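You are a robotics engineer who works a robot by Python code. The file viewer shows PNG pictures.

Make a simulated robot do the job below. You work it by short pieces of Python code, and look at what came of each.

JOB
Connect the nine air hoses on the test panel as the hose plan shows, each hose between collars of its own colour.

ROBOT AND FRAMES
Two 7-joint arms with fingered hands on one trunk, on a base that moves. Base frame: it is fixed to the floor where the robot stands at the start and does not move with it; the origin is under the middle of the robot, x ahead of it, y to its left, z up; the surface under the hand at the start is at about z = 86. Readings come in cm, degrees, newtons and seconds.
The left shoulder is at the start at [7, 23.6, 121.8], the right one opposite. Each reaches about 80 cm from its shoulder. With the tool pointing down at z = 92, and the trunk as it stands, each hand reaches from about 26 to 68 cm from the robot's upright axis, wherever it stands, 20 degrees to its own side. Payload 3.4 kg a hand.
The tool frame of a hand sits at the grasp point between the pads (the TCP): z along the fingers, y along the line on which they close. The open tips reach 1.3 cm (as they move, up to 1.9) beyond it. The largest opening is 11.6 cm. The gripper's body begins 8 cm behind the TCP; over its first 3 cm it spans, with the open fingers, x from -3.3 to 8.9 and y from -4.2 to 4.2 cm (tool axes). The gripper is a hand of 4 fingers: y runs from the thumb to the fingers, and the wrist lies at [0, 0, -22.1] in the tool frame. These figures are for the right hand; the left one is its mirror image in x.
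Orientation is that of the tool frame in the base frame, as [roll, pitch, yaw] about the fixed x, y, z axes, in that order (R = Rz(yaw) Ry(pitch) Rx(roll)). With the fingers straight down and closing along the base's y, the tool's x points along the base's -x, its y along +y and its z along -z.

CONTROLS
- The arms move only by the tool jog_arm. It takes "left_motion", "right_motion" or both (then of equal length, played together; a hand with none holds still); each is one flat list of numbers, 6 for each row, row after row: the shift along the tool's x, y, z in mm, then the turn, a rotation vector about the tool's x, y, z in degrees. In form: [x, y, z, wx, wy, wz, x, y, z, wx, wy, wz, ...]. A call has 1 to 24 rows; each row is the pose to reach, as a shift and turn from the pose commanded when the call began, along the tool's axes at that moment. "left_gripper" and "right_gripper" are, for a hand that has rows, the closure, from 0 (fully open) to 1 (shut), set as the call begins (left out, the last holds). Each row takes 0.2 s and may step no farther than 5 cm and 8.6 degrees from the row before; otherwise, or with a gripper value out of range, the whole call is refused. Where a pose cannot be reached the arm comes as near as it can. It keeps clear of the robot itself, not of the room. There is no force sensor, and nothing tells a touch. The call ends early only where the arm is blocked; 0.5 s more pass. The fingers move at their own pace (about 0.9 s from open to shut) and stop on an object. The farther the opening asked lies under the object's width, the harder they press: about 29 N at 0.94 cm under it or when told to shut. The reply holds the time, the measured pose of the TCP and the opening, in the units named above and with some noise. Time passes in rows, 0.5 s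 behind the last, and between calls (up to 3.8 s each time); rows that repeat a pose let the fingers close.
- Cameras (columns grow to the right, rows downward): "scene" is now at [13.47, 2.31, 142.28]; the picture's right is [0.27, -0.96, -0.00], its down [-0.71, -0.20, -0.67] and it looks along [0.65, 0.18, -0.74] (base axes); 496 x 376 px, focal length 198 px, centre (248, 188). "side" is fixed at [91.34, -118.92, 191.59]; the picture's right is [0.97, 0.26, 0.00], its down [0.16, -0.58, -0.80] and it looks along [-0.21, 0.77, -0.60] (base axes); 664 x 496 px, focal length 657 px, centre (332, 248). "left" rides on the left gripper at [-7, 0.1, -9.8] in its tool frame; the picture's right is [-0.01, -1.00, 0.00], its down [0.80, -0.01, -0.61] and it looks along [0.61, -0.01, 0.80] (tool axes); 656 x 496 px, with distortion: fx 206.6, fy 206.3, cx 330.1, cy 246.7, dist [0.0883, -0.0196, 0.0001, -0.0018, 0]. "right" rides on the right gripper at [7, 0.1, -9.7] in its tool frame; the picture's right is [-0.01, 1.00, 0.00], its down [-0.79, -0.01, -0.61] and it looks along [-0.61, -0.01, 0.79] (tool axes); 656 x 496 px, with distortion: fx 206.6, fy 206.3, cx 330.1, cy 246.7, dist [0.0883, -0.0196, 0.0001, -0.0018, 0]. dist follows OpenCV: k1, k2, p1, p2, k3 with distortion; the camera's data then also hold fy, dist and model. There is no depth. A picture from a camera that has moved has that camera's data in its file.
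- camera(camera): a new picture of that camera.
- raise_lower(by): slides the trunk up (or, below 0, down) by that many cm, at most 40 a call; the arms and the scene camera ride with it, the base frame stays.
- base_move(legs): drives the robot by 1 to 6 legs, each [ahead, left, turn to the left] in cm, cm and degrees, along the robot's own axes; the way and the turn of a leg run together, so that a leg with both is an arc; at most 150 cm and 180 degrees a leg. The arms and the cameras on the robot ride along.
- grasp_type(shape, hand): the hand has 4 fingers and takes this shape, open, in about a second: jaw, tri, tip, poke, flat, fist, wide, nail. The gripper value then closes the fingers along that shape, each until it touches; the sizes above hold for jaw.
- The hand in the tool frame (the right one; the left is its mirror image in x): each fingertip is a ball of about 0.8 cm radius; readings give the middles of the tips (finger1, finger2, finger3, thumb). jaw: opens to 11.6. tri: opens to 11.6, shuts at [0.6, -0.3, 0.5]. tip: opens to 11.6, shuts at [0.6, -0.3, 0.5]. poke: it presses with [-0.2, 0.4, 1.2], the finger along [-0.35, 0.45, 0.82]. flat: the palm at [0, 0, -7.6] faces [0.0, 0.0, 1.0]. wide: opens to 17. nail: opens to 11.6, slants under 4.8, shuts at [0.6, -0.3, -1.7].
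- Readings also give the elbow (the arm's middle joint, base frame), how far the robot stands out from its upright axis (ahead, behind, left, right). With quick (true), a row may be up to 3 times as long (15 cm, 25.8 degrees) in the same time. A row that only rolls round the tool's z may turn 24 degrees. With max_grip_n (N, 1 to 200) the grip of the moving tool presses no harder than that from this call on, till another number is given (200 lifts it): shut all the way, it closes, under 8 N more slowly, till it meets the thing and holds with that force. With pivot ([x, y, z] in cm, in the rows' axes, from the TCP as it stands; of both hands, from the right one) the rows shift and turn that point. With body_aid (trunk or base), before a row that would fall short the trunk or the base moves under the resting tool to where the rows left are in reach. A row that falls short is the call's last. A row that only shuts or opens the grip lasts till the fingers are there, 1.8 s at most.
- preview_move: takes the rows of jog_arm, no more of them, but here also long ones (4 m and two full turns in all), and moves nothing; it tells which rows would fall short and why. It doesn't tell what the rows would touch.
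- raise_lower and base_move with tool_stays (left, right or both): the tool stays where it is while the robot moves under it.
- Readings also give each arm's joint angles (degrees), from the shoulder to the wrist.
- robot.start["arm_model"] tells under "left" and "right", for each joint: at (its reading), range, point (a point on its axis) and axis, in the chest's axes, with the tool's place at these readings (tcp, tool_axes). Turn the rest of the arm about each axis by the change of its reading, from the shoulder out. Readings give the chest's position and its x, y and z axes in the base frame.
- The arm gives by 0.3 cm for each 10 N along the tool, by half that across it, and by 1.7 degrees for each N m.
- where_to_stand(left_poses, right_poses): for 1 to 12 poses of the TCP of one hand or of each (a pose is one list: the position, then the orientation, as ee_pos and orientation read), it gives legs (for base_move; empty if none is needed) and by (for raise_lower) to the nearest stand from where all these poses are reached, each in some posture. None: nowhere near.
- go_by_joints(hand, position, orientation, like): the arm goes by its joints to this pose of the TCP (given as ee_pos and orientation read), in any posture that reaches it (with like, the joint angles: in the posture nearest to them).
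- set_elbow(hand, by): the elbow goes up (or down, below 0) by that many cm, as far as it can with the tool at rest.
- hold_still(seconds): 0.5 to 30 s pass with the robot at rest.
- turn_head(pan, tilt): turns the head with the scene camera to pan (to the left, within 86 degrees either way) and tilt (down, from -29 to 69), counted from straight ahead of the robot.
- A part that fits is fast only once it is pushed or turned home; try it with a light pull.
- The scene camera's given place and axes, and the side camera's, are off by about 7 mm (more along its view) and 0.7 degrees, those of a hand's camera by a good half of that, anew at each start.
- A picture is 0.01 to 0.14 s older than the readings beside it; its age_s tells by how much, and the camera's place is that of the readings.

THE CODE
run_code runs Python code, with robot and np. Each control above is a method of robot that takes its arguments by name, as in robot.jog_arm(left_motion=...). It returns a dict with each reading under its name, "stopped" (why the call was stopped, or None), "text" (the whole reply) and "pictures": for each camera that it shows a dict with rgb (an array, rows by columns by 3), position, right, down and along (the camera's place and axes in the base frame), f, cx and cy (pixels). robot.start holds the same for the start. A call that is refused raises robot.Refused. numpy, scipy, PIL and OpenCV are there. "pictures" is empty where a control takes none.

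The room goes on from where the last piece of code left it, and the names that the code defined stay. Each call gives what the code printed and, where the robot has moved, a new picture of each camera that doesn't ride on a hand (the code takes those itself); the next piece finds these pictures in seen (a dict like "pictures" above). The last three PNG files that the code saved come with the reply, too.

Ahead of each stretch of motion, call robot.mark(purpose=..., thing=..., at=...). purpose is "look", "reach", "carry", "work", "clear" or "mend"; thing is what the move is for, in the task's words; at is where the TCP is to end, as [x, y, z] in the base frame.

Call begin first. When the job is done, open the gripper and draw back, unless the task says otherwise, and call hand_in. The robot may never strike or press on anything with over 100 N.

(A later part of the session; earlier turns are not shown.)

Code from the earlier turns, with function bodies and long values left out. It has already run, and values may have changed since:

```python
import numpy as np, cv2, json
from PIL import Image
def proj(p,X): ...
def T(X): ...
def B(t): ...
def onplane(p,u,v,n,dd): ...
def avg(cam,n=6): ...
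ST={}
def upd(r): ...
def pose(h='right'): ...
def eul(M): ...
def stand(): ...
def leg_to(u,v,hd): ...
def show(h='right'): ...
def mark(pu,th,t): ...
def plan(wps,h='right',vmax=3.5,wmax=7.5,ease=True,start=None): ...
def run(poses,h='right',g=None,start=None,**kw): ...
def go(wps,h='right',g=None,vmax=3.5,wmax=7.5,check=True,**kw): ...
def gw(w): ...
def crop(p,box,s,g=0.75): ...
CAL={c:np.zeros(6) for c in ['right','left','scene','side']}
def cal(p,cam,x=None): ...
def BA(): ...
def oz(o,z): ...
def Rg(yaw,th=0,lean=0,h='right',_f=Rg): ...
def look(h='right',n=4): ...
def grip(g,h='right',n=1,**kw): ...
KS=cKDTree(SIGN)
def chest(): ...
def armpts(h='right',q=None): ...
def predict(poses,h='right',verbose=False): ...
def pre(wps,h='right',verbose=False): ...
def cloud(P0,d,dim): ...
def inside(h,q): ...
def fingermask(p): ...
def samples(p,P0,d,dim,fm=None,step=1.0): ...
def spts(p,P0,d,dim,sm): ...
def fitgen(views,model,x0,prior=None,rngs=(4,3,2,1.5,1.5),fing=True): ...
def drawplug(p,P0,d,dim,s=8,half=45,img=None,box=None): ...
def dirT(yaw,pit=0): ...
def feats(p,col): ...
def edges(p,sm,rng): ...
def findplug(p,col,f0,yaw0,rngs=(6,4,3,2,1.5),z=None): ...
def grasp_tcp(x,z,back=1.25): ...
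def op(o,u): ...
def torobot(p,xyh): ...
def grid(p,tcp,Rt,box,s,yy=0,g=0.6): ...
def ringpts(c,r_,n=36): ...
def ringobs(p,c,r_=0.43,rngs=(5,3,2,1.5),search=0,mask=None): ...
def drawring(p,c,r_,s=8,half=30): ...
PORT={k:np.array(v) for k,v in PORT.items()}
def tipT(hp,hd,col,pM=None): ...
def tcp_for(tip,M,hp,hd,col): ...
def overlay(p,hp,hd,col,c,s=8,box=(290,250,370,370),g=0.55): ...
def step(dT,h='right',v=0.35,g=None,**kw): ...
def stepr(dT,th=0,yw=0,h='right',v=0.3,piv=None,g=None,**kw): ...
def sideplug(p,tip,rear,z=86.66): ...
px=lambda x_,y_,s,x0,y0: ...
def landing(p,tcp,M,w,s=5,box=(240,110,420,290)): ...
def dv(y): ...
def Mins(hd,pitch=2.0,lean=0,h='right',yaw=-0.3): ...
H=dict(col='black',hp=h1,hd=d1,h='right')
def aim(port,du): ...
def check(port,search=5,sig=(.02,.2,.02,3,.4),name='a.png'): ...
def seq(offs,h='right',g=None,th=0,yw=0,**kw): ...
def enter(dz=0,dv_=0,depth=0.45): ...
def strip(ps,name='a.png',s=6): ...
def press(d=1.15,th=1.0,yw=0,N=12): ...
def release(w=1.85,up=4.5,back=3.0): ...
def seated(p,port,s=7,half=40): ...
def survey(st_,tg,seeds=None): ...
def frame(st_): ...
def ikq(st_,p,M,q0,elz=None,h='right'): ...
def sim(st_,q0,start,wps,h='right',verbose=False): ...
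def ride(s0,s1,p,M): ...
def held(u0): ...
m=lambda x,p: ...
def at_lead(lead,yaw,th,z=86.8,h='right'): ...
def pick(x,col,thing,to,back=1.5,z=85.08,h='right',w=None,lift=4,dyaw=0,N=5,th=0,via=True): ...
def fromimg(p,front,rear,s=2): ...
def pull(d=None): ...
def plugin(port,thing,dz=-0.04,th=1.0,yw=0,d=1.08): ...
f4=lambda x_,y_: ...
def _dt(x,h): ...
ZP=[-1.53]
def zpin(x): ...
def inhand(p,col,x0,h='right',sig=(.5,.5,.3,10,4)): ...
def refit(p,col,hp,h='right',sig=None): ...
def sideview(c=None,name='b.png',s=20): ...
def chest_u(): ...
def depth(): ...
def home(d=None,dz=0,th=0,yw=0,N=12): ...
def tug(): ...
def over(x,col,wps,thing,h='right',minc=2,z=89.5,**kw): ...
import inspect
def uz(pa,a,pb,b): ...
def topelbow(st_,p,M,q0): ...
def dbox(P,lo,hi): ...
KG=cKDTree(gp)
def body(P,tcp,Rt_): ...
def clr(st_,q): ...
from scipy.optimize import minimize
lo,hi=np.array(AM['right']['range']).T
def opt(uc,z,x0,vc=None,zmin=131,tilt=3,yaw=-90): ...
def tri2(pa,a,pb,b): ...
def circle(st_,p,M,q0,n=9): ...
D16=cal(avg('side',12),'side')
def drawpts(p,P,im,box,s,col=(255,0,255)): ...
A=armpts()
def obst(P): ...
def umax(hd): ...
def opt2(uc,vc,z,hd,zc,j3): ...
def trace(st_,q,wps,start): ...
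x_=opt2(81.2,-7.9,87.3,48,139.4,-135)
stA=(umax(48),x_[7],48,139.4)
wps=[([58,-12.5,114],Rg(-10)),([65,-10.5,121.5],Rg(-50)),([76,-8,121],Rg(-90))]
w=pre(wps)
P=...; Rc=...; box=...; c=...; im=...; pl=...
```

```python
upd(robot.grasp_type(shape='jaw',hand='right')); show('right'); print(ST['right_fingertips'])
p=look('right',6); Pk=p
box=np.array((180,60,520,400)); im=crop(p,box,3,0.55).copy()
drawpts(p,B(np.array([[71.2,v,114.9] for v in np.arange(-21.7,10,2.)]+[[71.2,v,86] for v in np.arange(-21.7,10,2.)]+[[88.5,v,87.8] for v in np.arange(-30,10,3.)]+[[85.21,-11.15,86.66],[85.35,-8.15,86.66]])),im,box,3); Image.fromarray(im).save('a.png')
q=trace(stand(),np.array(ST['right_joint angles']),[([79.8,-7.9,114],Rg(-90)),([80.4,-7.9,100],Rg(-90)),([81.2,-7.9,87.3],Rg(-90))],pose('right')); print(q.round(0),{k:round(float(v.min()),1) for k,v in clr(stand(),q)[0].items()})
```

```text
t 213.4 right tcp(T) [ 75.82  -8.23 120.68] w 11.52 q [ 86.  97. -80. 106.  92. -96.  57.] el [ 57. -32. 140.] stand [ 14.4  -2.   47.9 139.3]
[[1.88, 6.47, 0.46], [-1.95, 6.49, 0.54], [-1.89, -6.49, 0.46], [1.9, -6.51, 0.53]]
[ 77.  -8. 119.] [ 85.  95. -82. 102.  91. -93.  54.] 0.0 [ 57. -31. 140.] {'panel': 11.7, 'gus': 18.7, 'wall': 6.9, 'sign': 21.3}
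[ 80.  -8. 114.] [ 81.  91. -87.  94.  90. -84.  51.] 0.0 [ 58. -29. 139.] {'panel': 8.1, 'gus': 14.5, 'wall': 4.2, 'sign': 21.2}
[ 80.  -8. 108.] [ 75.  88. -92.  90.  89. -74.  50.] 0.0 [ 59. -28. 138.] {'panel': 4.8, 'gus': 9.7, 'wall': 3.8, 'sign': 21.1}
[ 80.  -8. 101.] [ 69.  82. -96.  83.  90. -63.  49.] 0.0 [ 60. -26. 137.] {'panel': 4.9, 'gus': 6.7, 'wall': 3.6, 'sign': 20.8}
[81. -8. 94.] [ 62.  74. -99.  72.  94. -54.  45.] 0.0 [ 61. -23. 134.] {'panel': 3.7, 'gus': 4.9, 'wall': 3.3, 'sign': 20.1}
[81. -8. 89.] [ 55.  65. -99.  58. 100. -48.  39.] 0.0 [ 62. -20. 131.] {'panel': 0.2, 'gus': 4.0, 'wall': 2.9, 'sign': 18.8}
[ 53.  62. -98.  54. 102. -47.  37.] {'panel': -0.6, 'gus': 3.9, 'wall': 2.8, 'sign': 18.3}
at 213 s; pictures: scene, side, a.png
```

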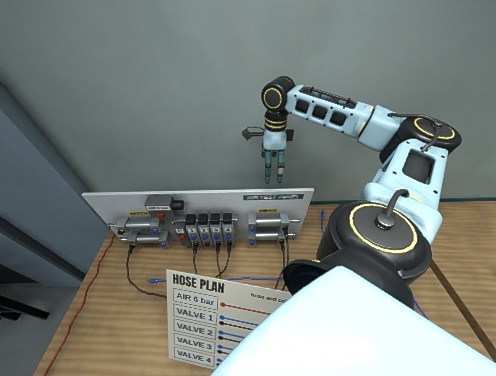

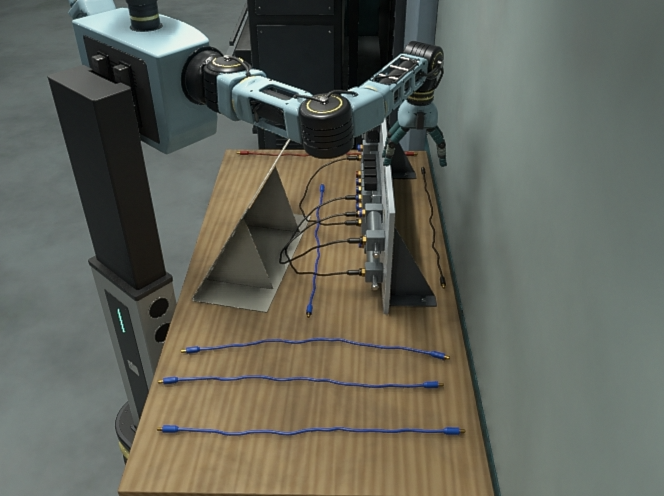

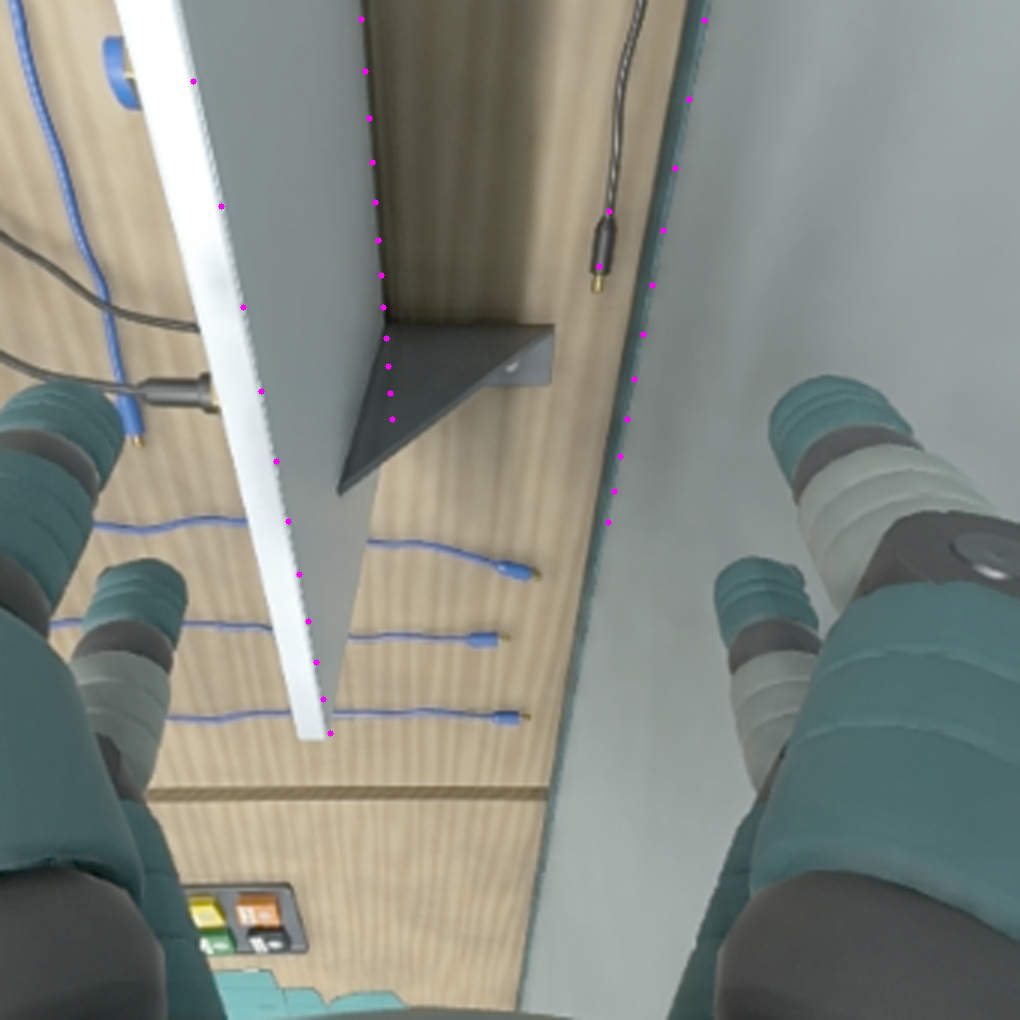

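```python
def cl_now():
    return {k:round(float(v.min()),1) for k,v in clr(stand(),np.array(ST['right_joint angles']))[0].items()}
r=go([([79.3,-8,116.5],Rg(-90)),([80.0,-7.9,106],Rg(-90)),([80.4,-7.9,95],Rg(-90))],g=gw(9.0),vmax=3.0); show('right'); print(cl_now(),ST['right_fingertips'])
r=upd(robot.set_elbow(hand='right',by=3.5)); show('right'); print(cl_now(), r['text'][-300:])
p=look('right',6); H['top']=p
xC,im=findplug(p,'black',np.array([85.21,-11.15,-92.6]),-92.6); print(xC)
Image.fromarray(crop(p,(0,0,656,496),2,0.6)).save('a.png'); Image.fromarray(im).save('b.png')
Image.fromarray(crop(cal(avg('side',6),'side'),(330,130,490,310),6,0.7)).save('c.png')
```

```text
t 216.1 right tcp(T) [80.37 -7.75 95.01] w 9.08 q [  64.   76. -100.   76.   92.  -54.   48.] el [ 61. -24. 135.] stand [ 14.4  -2.   47.9 139.3]
{'panel': 3.8, 'gus': 4.9, 'wall': 4.0, 'sign': 20.3} [[1.89, 5.3, 0.44], [-1.86, 5.35, 0.49], [-1.91, -5.3, 0.32], [1.92, -5.28, 0.44]]
t 217.5 right tcp(T) [80.4  -7.71 94.97] w 9.08 q [  95.   71. -142.   76.  106.  -45.   46.] el [ 63. -22. 138.] stand [ 14.4  -2.   47.9 139.3]
{'panel': 4.3, 'gus': 5.0, 'wall': 4.0, 'sign': 21.1} : [66.02, -5.92, 137.87]
trunk travel left (down, up): [-90.0, 4.0]
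robot x, y, heading: [14.49, 1.64, 62.2]
stands out: [47.9, 26.3, 45.7, 59.6]
chest position: [14.83, 1.56, 139.29]
chest axes: [[0.4675, 0.884, -0.002], [-0.884, 0.4675, 0.0009], [0.0017, 0.0013, 1.0]]
head pan, tilt: [-50.1, 45.0]
plug [ 85.29 -11.51 -90.65] rms 0.13
[ 85.29 -11.51 -90.65]
at 217 s; pictures: scene, side, a.png, b.png, c.png
```

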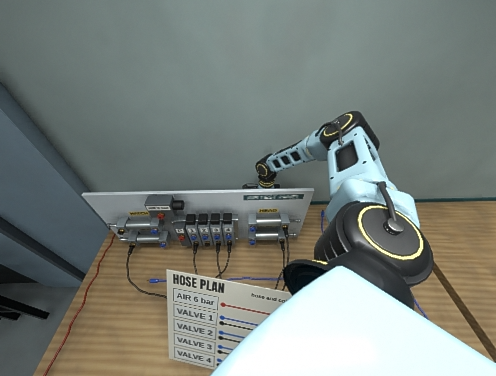

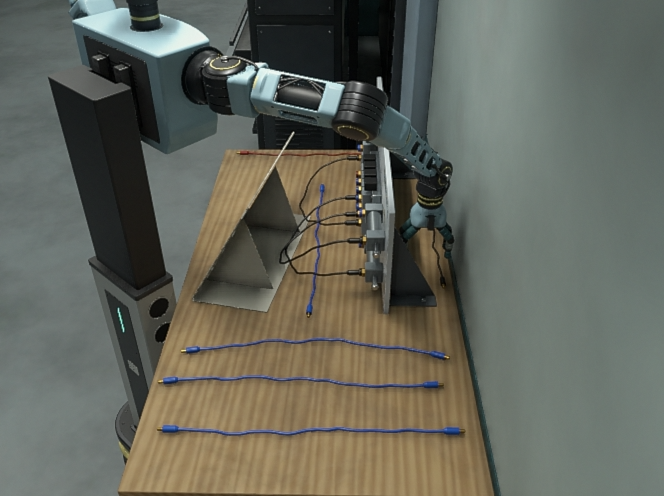

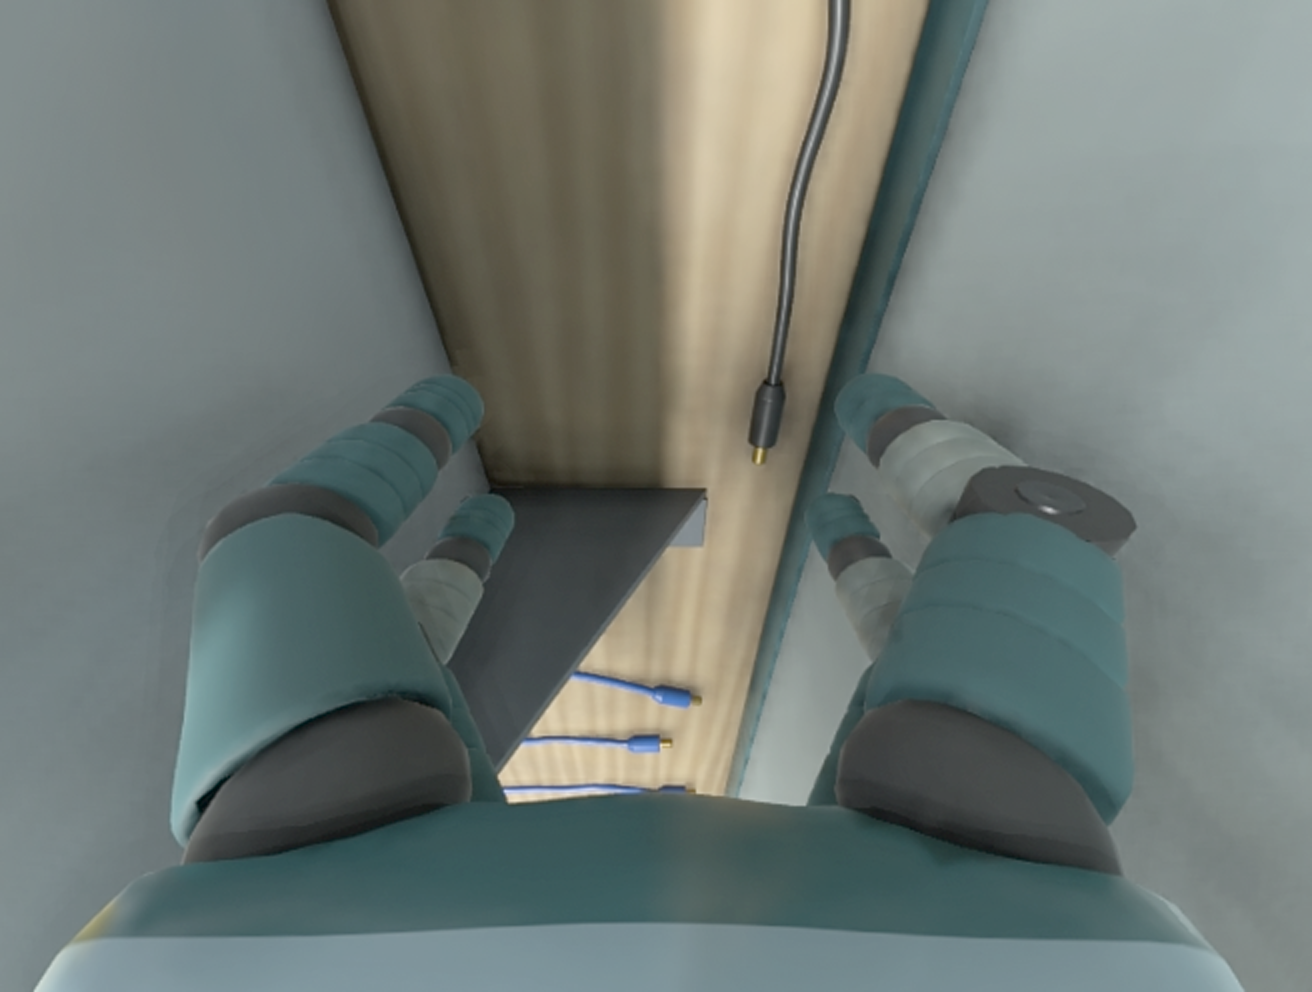

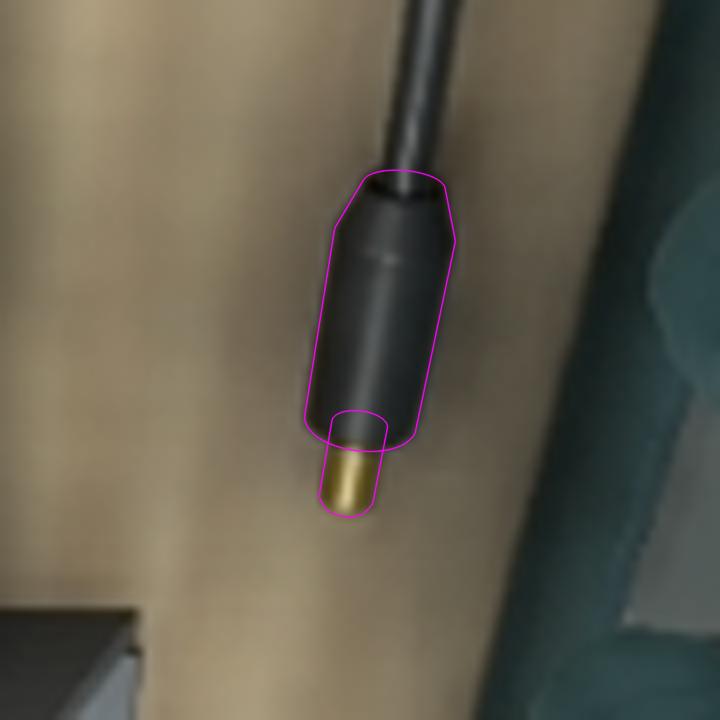

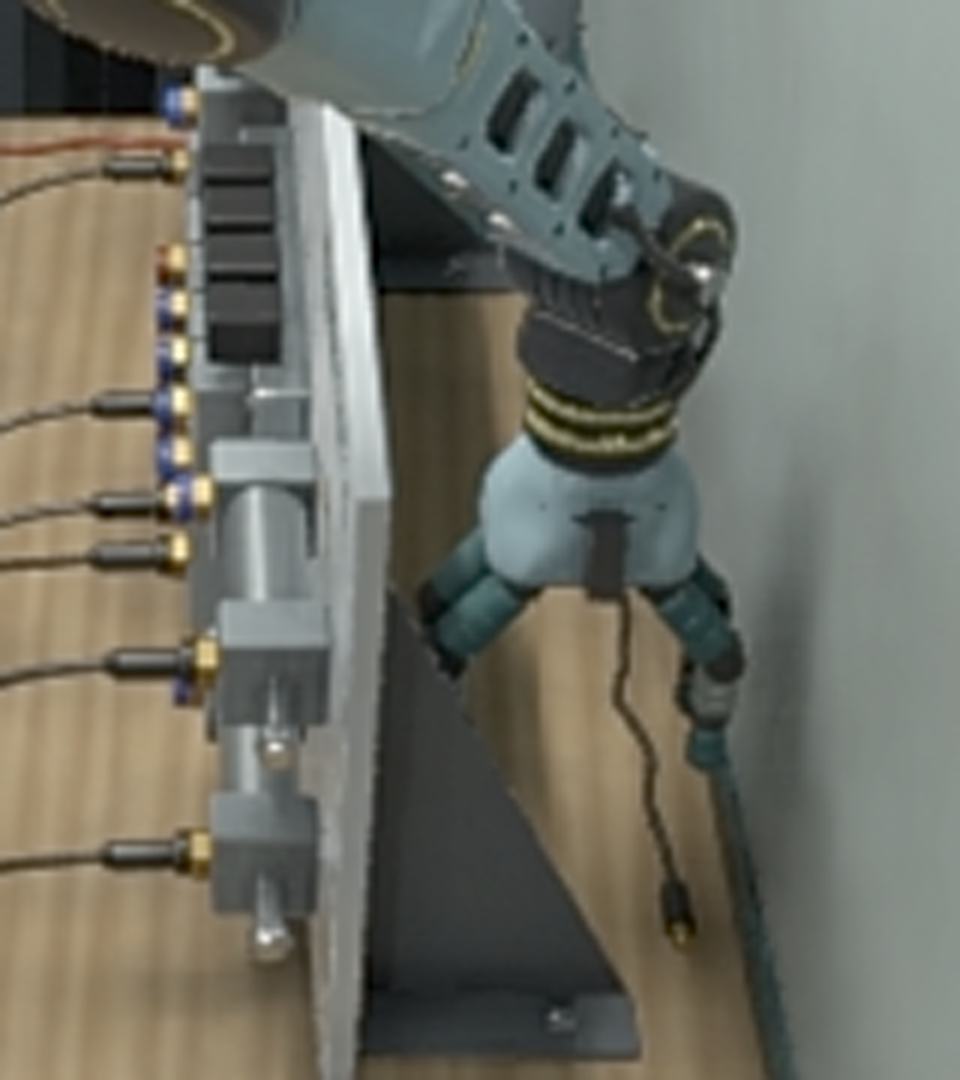

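```python
xa=p['Rt'][:,0]
for xy in [(1137,520),(1133,780),(198,560),(172,820)]:
    X=onplane(p,*px(*xy,2,0,0),xa,xa@p['tcp']+1.9); print((p['Rt'].T@(X-p['tcp'])).round(2))
wps=[([81.5,-7.8,91],Rg(-90)),([81.55,-7.8,88.6],Rg(-90))]
q=trace(stand(),np.array(ST['right_joint angles']),wps+[([81.55,-7.8,87.35],Rg(-90))],pose('right')); print(q.round(0),{k:round(float(v.min()),1) for k,v in clr(stand(),q)[0].items()})
```

```text
[ 1.9   7.57 -4.01]
[ 1.9   4.42 -7.64]
[ 1.9  -6.48 -4.9 ]
[ 1.9  -4.07 -7.96]
[81. -8. 94.] [  89.   67. -139.   70.  112.  -44.   41.] 0.0 [ 63. -20. 137.] {'panel': 4.0, 'gus': 5.0, 'wall': 3.0, 'sign': 20.9}
[82. -8. 88.] [  74.   59. -133.   56.  123.  -40.   33.] 0.0 [ 63. -17. 133.] {'panel': 1.2, 'gus': 4.2, 'wall': 2.4, 'sign': 19.7}
[  71.   57. -132.   53.  125.  -39.   31.] {'panel': 0.6, 'gus': 4.1, 'wall': 2.4, 'sign': 19.3}
at 217 s; pictures: none, as the robot has not moved
```

```python
r=go([([81.35,-7.8,91],Rg(-90)),([81.5,-7.8,88.8],Rg(-90)),([81.5,-7.8,87.4],Rg(-90))],vmax=1.5,check=False); show('right'); print(cl_now(),T(pose('right')[1][:,2]).round(3))
a_=look('right')
Image.fromarray(crop(a_,(170,150,490,380),4,0.6)).save('a.png')
Image.fromarray(crop(cal(avg('side',6),'side'),(330,130,490,310),6,0.7)).save('c.png')
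```

```text
t 219.3 right tcp(T) [81.75 -7.92 87.6 ] w 9.08 q [  67.   60. -121.   55.  115.  -42.   35.] el [ 62. -18. 132.] stand [ 14.4  -2.   47.9 139.3]
{'panel': 0.5, 'gus': 4.1, 'wall': 2.7, 'sign': 19.2} [-0.  0. -1.]
at 219 s; pictures: scene, side, a.png, c.png
```

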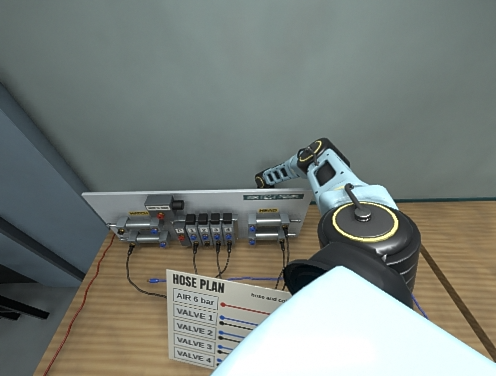

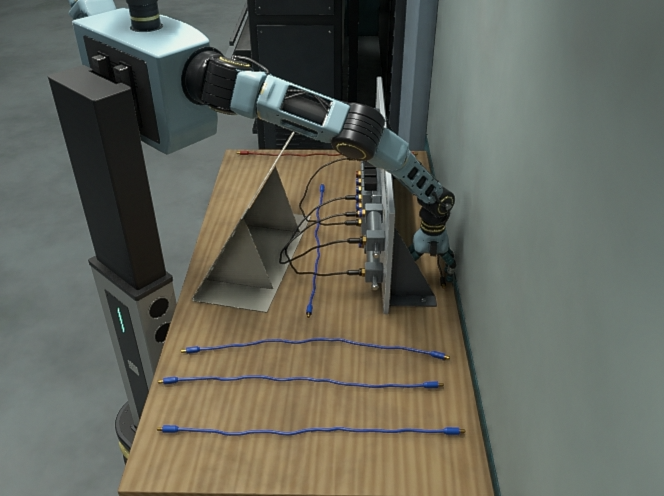

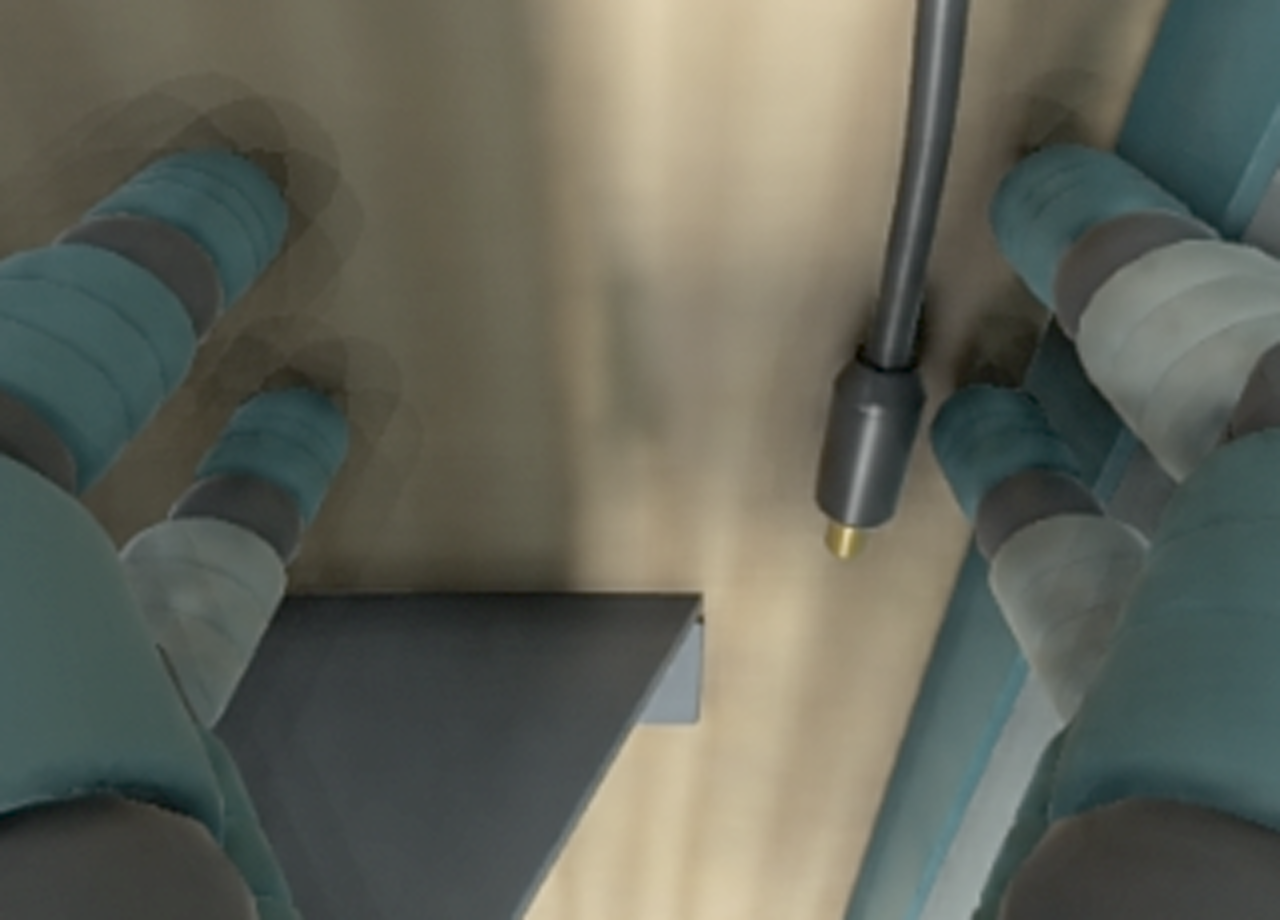

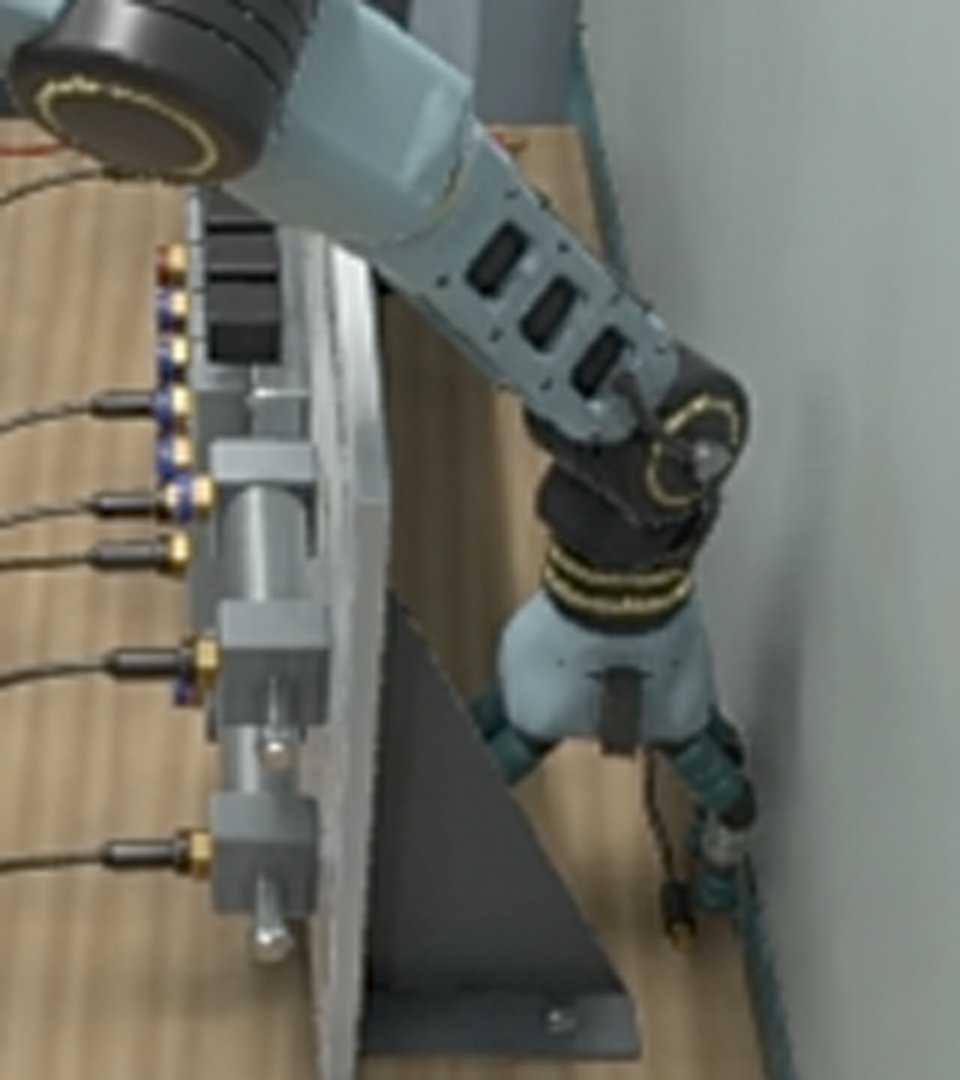

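```python
print(ST['chest position'])
r=upd(robot.set_elbow(hand='right',by=1.5)); show('right'); print(cl_now(),ST['chest position'])
p0,M0=pose('right'); d=np.array([81.6,-7.85,87.35])-T(p0)
r=run([(p0+B(d*0.6),M0),(p0+B(d),M0)],'right'); show('right'); print(cl_now(),ST['chest position'])
r=grip(gw(2.6),'right',max_grip_n=5); show('right'); print(cl_now(),ST['right_fingertips'])
b_=look('right')
Image.fromarray(crop(b_,(170,150,490,380),4,0.6)).save('a.png')
Image.fromarray(crop(cal(avg('side',6),'side'),(330,130,490,310),6,0.7)).save('c.png')
```

```text
[14.93, 1.58, 139.27]
t 220.4 right tcp(T) [81.8  -7.9  87.58] w 9.08 q [  74.   57. -138.   55.  128.  -38.   31.] el [ 63. -16. 133.] stand [ 14.4  -2.   47.9 139.2]
{'panel': 0.8, 'gus': 4.1, 'wall': 2.7, 'sign': 19.6} [14.93, 1.58, 139.24]
t 221.1 right tcp(T) [81.48 -7.91 87.24] w 9.08 q [  74.   57. -138.   55.  128.  -37.   31.] el [ 63. -16. 133.] stand [ 14.4  -2.   47.9 139.2]
{'panel': 0.6, 'gus': 4.1, 'wall': 2.8, 'sign': 19.6} [14.92, 1.59, 139.24]
t 222.0 right tcp(T) [81.41 -7.94 87.37] w 4.59 q [  74.   57. -137.   55.  128.  -37.   31.] el [ 63. -16. 133.] stand [ 14.4  -2.   47.9 139.2]
{'panel': 0.6, 'gus': 4.0, 'wall': 2.8, 'sign': 19.5} [[1.87, 3.3, 0.46], [-1.9, 3.27, 0.46], [-1.92, -3.04, 0.56], [1.9, -3.1, 0.53]]
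at 223 s; pictures: scene, side, a.png, c.png
```

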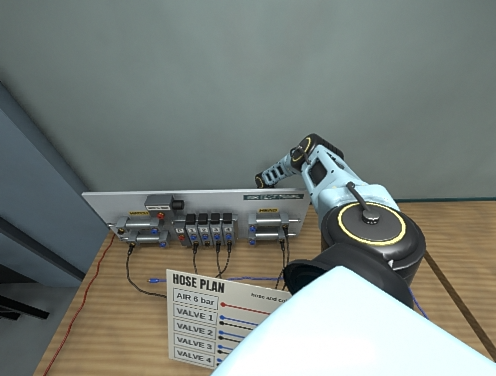

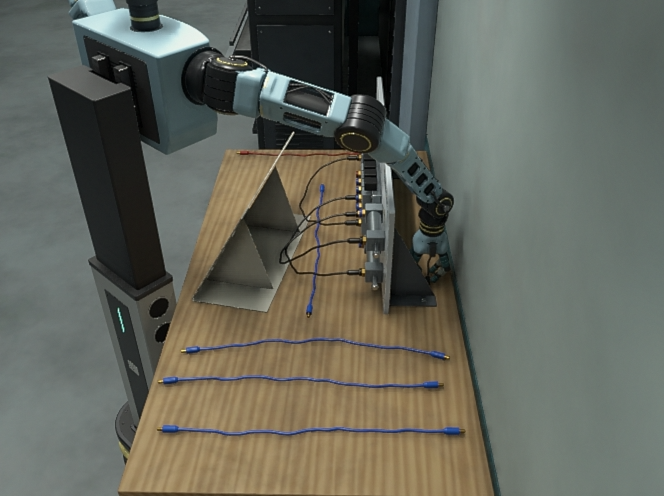

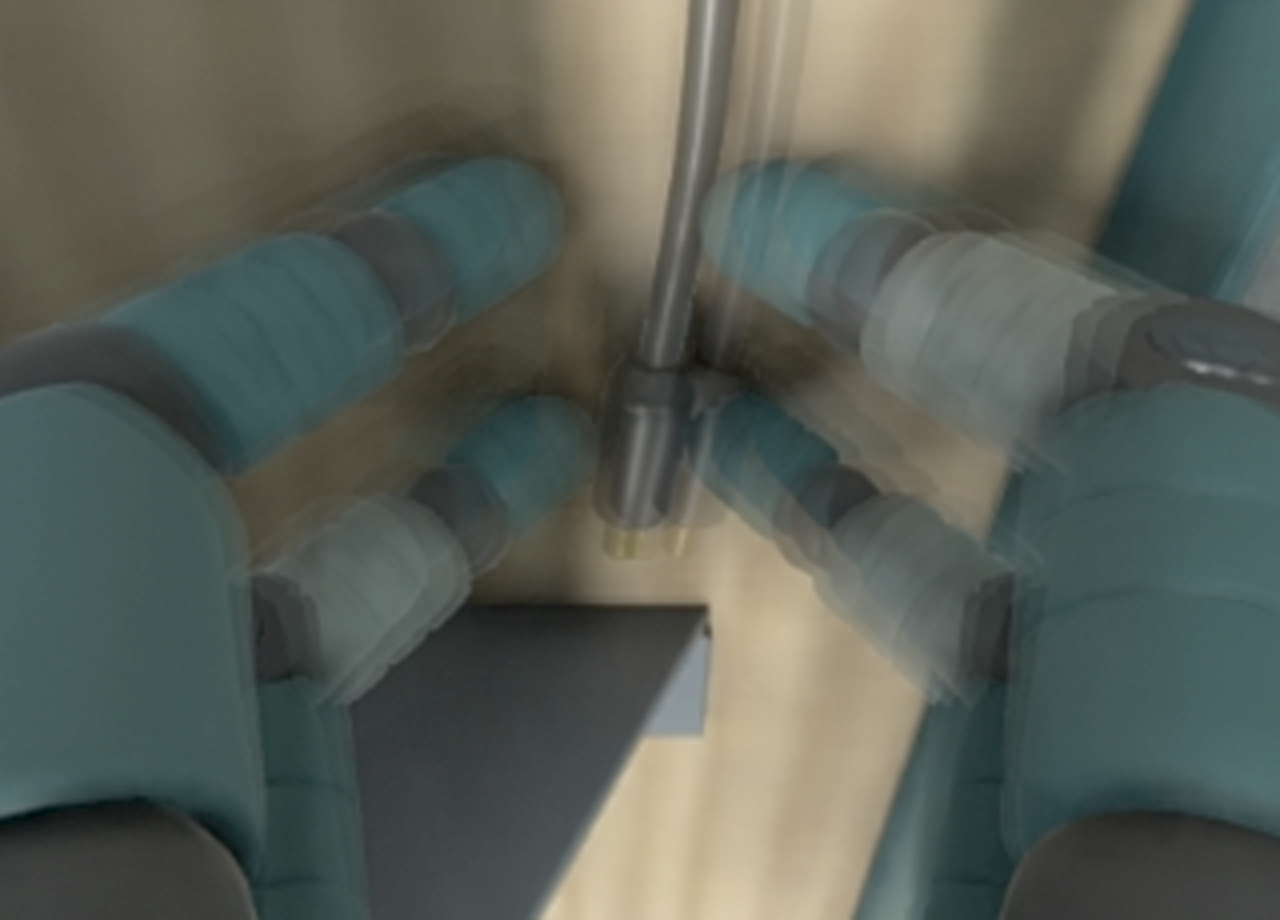

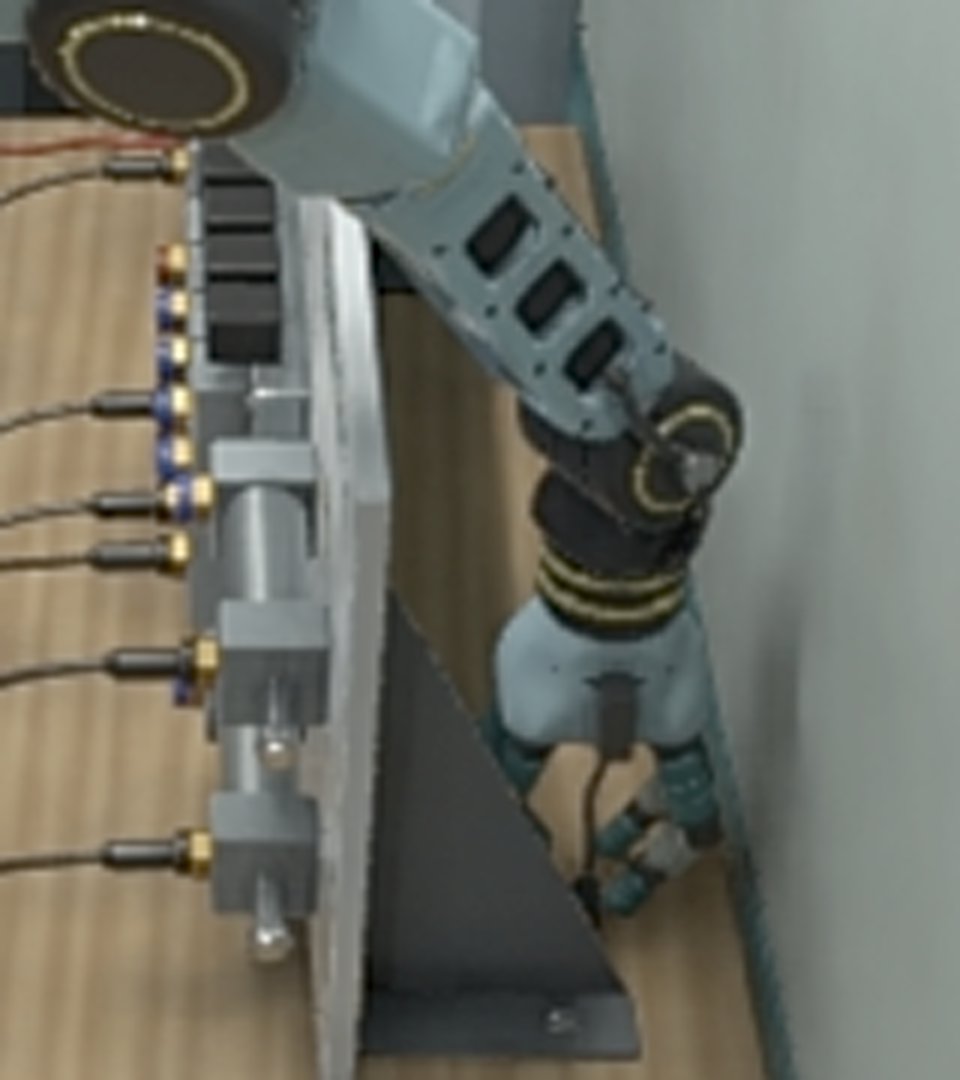

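```python
a_=look('right'); print(ST['right_fingertips'])
x,im=findplug(a_,'black',np.array([81.3,-11.45,-97]),-97); print(x, T(pose('right')[0]))
Image.fromarray(np.hstack([crop(a_,(270,170,390,330),5,0.6),cv2.resize(im,(800,800))])).save('a.png')
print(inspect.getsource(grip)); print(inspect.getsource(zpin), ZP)
```

```text
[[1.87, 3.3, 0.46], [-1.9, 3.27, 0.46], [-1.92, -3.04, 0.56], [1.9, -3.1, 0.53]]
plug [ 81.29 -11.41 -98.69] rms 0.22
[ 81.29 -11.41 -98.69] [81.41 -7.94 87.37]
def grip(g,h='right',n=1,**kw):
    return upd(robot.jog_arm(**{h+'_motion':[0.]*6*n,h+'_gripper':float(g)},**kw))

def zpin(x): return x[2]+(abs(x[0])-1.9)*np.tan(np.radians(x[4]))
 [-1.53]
at 223 s; pictures: a.png
```

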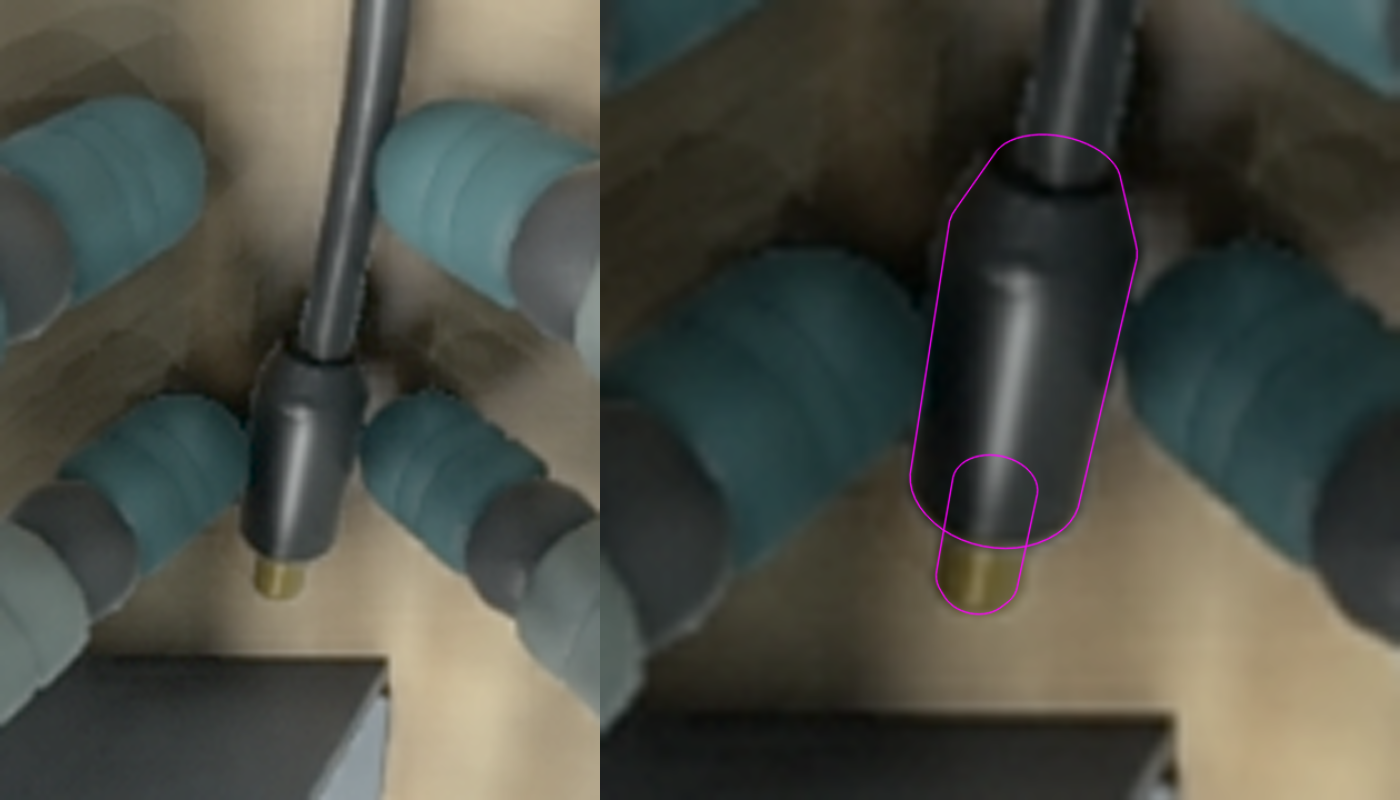

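```python
p0,M0=pose('right'); run([(p0+B([0,0,-0.15]),M0)],'right'); show('right')
grip(1.0,'right',max_grip_n=5); b_=look('right'); print(ST['right_fingertips'])
mark('carry','black hose from behind the panel, to valve 2 black collar',PORT['V2k']+[-6,0,0])
p0,M0=pose('right'); go([(T(p0)+[-0.2,0,4],M0)],vmax=1.0,check=False); c_=look('right'); show('right'); print(ST['right_fingertips'],cl_now())
Image.fromarray(np.hstack([crop(p_,(270,170,390,330),5,0.6) for p_ in (b_,c_)])).save('a.png')
```

```text
t 223.7 right tcp(T) [81.43 -7.95 87.39] w 2.64 q [  72.   58. -134.   55.  125.  -38.   32.] el [ 63. -17. 132.] stand [ 14.4  -2.   47.9 139.2]
[[1.88, 1.26, 0.47], [-1.95, 1.32, 0.48], [-1.84, -1.34, 0.5], [1.95, -1.03, 0.49]]
t 227.2 right tcp(T) [81.11 -7.84 91.26] w 0.0 q [  76.   67. -125.   67.  107.  -44.   42.] el [ 63. -20. 135.] stand [ 14.4  -2.   47.9 139.3]
[[1.95, 0.99, 0.6], [-1.94, 1.25, 0.52], [-1.87, -1.34, 0.52], [1.85, -0.79, 0.6]] {'panel': 2.3, 'gus': 4.5, 'wall': 3.3, 'sign': 20.3}
at 227 s; pictures: scene, side, a.png
```

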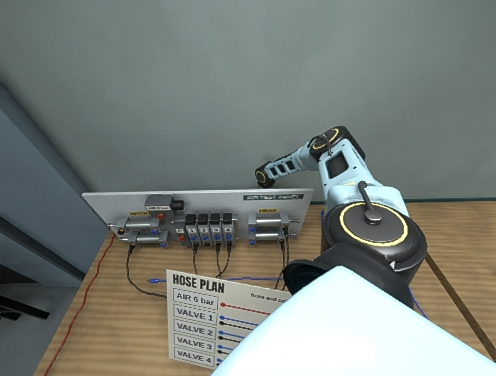

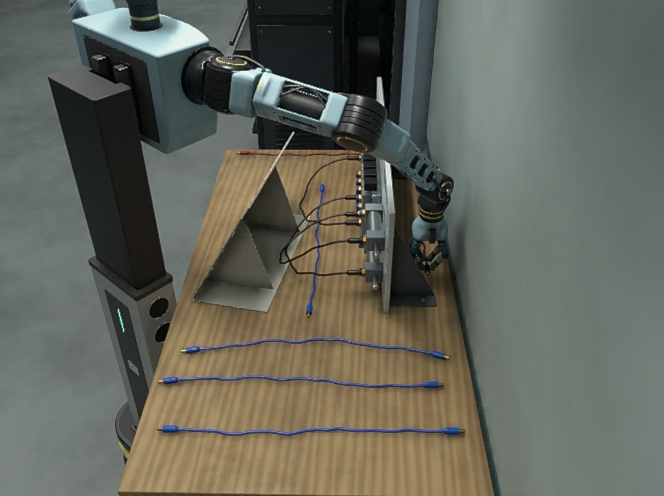

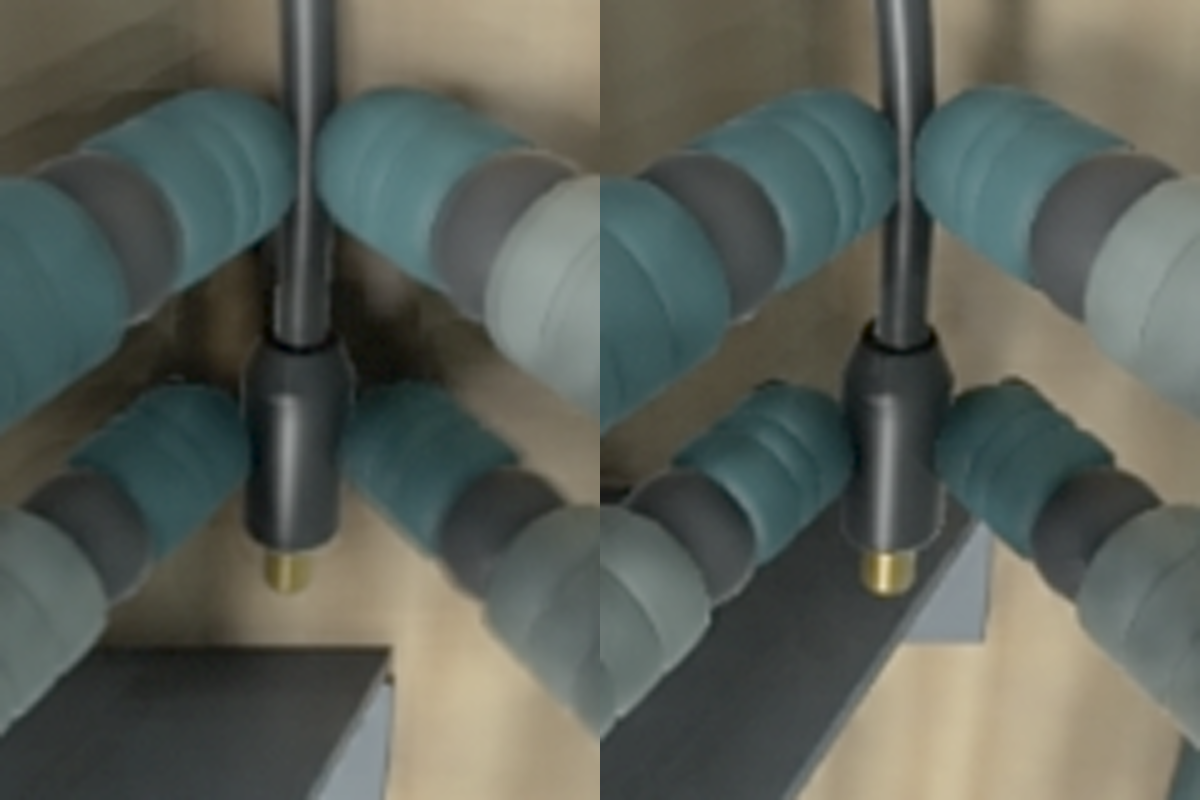

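```python
ZP[0]=0.75
hp,hd,i1=inhand(c_,'black',[-3.5,-0.1,0.75,0,0],'right'); H.update(col='black',hp=hp,hd=hd,h='right',ref=c_); Image.fromarray(i1).save('a.png')
def trace(st_,q,wps,start,k=3):
    ps=plan([(B(p),M) for p,M in wps],'right',start=start)
    for i,(p,M) in enumerate(ps):
        q,e,P=ikq(st_,p,M,q); cl=clr(st_,q)[0]
        if i%k==0 or i==len(ps)-1: print(T(p).round(0),q.round(0),round(e,1),P[3].round(0),{k_:round(float(v.min()),1) for k_,v in cl.items()})
    return q
up=[([80.4,-7.5,104],Rg(-90)),([79.8,-4,122],Rg(-90,-8,5)),([78.5,3,143],Rg(-90,-22,20)),([77,9,164],Rg(-90,-33,32))]
q=trace(stand(),np.array(ST['right_joint angles']),up,pose('right'))
stB=(14.3,21.2,35,139.4); st2=ride(stand(),stB,B(up[-1][0]),up[-1][1]); print(T(st2[0]))
dn=[([62,27,165],Rg(-60,-12,38)),([44,31,158],Rg(-10,0,38)),([37,31,139],Rg(10,0,28)),([40,42,124],Rg(20,0,18)),([49,46,110],Rg(5,2,8)),([56,43.7,103],Rg(0,3,0)),([59.5,43.7,102],Rg(0,3,0))]
q=trace(stB,q,dn,st2)
```

```text
inhand [-3.33 -0.11  0.72 -4.08  1.45] rms 0.36
[81. -8. 93.] [  79.   70. -125.   69.  105.  -47.   43.] 0.0 [ 62. -21. 136.] {'panel': 3.5, 'gus': 4.8, 'wall': 3.1, 'sign': 20.5}
[ 80.  -8. 103.] [  94.   83. -120.   85.   93.  -64.   49.] 0.0 [ 60. -26. 138.] {'panel': 4.9, 'gus': 7.8, 'wall': 3.6, 'sign': 21.1}
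[ 80.  -6. 114.] [ 104.   92. -111.   96.   89.  -79.   52.] 0.0 [ 58. -30. 139.] {'panel': 7.6, 'gus': 14.5, 'wall': 4.5, 'sign': 21.2}
[ 80.  -4. 124.] [ 113.   92. -102.   99.   91.  -90.   55.] 0.0 [ 58. -30. 139.] {'panel': 15.9, 'gus': 23.5, 'wall': 5.4, 'sign': 21.3}
[ 79.  -0. 134.] [120.  89. -94. 101.  92. -96.  58.] 0.0 [ 59. -29. 141.] {'panel': 22.6, 'gus': 30.7, 'wall': 7.0, 'sign': 21.5}
[ 78.   3. 143.] [127.  81. -88.  97.  93. -99.  61.] 0.0 [ 60. -26. 144.] {'panel': 24.3, 'gus': 32.1, 'wall': 8.6, 'sign': 21.5}
[ 78.   6. 153.] [ 133.   69.  -84.   85.   93. -102.   59.] 0.0 [ 61. -23. 148.] {'panel': 28.1, 'gus': 35.2, 'wall': 9.8, 'sign': 21.5}
[ 77.   9. 163.] [ 139.   55.  -82.   69.   90. -103.   54.] 0.0 [ 60. -18. 153.] {'panel': 31.1, 'gus': 38.7, 'wall': 11.0, 'sign': 21.5}
[ 77.   9. 164.] [ 140.   53.  -82.   65.   90. -103.   52.] 0.0 [ 59. -18. 154.] {'panel': 31.5, 'gus': 39.1, 'wall': 11.2, 'sign': 21.5}
[ 77.72  17.91 164.07]
[ 76.  19. 164.] [ 141.   52.  -81.   67.   91. -104.   52.] 0.0 [ 54.  -4. 154.] {'panel': 33.6, 'gus': 43.8, 'wall': 13.2, 'sign': 23.3}
[ 68.  25. 165.] [ 142.   47.  -78.   76.   99. -108.   48.] 0.0 [ 54.  -2. 156.] {'panel': 34.2, 'gus': 45.1, 'wall': 20.8, 'sign': 23.3}
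[ 58.  28. 165.] [ 143.   44.  -73.   84.  108. -109.   44.] 0.0 [ 53.  -1. 157.] {'panel': 34.5, 'gus': 45.9, 'wall': 28.7, 'sign': 23.3}
[ 48.  30. 161.] [ 140.   45.  -66.   99.  120. -103.   42.] 0.0 [ 54.  -1. 156.] {'panel': 34.2, 'gus': 45.4, 'wall': 28.1, 'sign': 23.3}
[ 42.  31. 155.] [134.  47. -62. 113. 127. -95.  37.] 0.0 [ 55.  -1. 155.] {'panel': 33.5, 'gus': 44.2, 'wall': 26.9, 'sign': 23.3}
[ 38.  31. 145.] [126.  50. -62. 133. 128. -84.  37.] 0.0 [ 57.  -2. 152.] {'panel': 31.9, 'gus': 41.2, 'wall': 25.2, 'sign': 23.3}
[ 37.  32. 135.] [116.  49. -71. 143. 118. -76.  33.] 0.0 [ 59.   0. 149.] {'panel': 29.4, 'gus': 38.7, 'wall': 23.4, 'sign': 23.3}
[ 39.  40. 127.] [107.  34. -87. 131. 101. -72.  26.] 0.0 [ 60.   8. 147.] {'panel': 27.0, 'gus': 38.8, 'wall': 22.3, 'sign': 23.2}
[ 42.  44. 119.] [100.  25. -98. 118.  91. -70.  24.] 0.0 [ 60.  13. 144.] {'panel': 21.7, 'gus': 30.7, 'wall': 22.5, 'sign': 22.3}
[ 49.  46. 110.] [  94.   20. -106.  103.   85.  -68.   24.] 0.0 [ 59.  15. 140.] {'panel': 13.2, 'gus': 21.9, 'wall': 22.9, 'sign': 20.8}
[ 56.  44. 103.] [  87.   19. -112.   88.   85.  -68.   16.] 0.0 [ 59.  16. 137.] {'panel': 5.4, 'gus': 13.2, 'wall': 23.2, 'sign': 19.1}
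[ 60.  44. 102.] [  85.   19. -112.   80.   86.  -67.    8.] 0.0 [ 59.  16. 136.] {'panel': 1.6, 'gus': 9.2, 'wall': 23.2, 'sign': 19.1}
at 227 s; pictures: a.png
```

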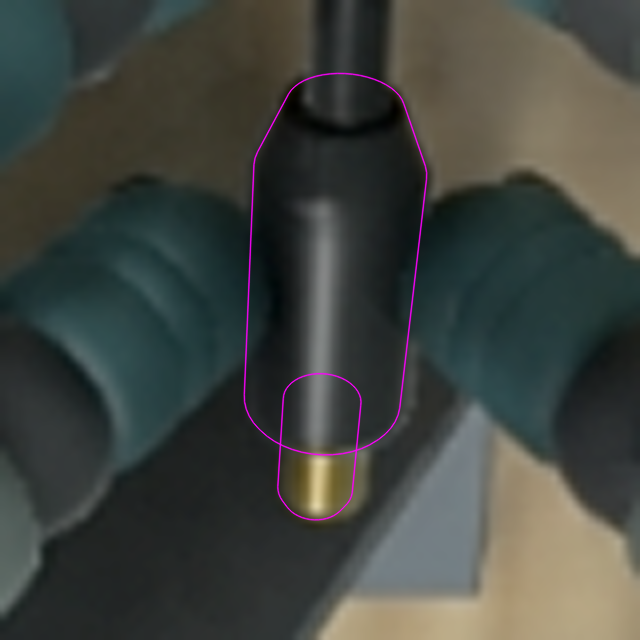

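```python
mark('carry','black hose V2-HATCH: out of the gap, to the HATCH black collar',PORT['HATCHk']+[-5,0,0.7])
r=go(up[:3],vmax=3.5); show('right'); p1=look('right',2)
Image.fromarray(np.hstack([crop(p1,(270,170,390,330),4,0.6),cv2.resize(p1['rgb'].astype(np.uint8),(846,640))])).save('a.png')
D1=cal(avg('side',4),'side'); Image.fromarray(crop(D1,(330,0,490,260),4,0.6)).save('b.png'); print(ST['right_fingertips'])
```

```text
t 231.4 right tcp(T) [ 78.64   2.8  142.77] w 0.0 q [119.  82. -80.  99.  92. -99.  61.] el [ 60. -26. 143.] stand [ 14.4  -2.   47.9 139.6]
[[1.95, 0.99, 0.6], [-1.94, 1.25, 0.52], [-1.87, -1.35, 0.41], [1.77, -0.71, 0.56]]
at 235 s; pictures: scene, side, a.png, b.png
```

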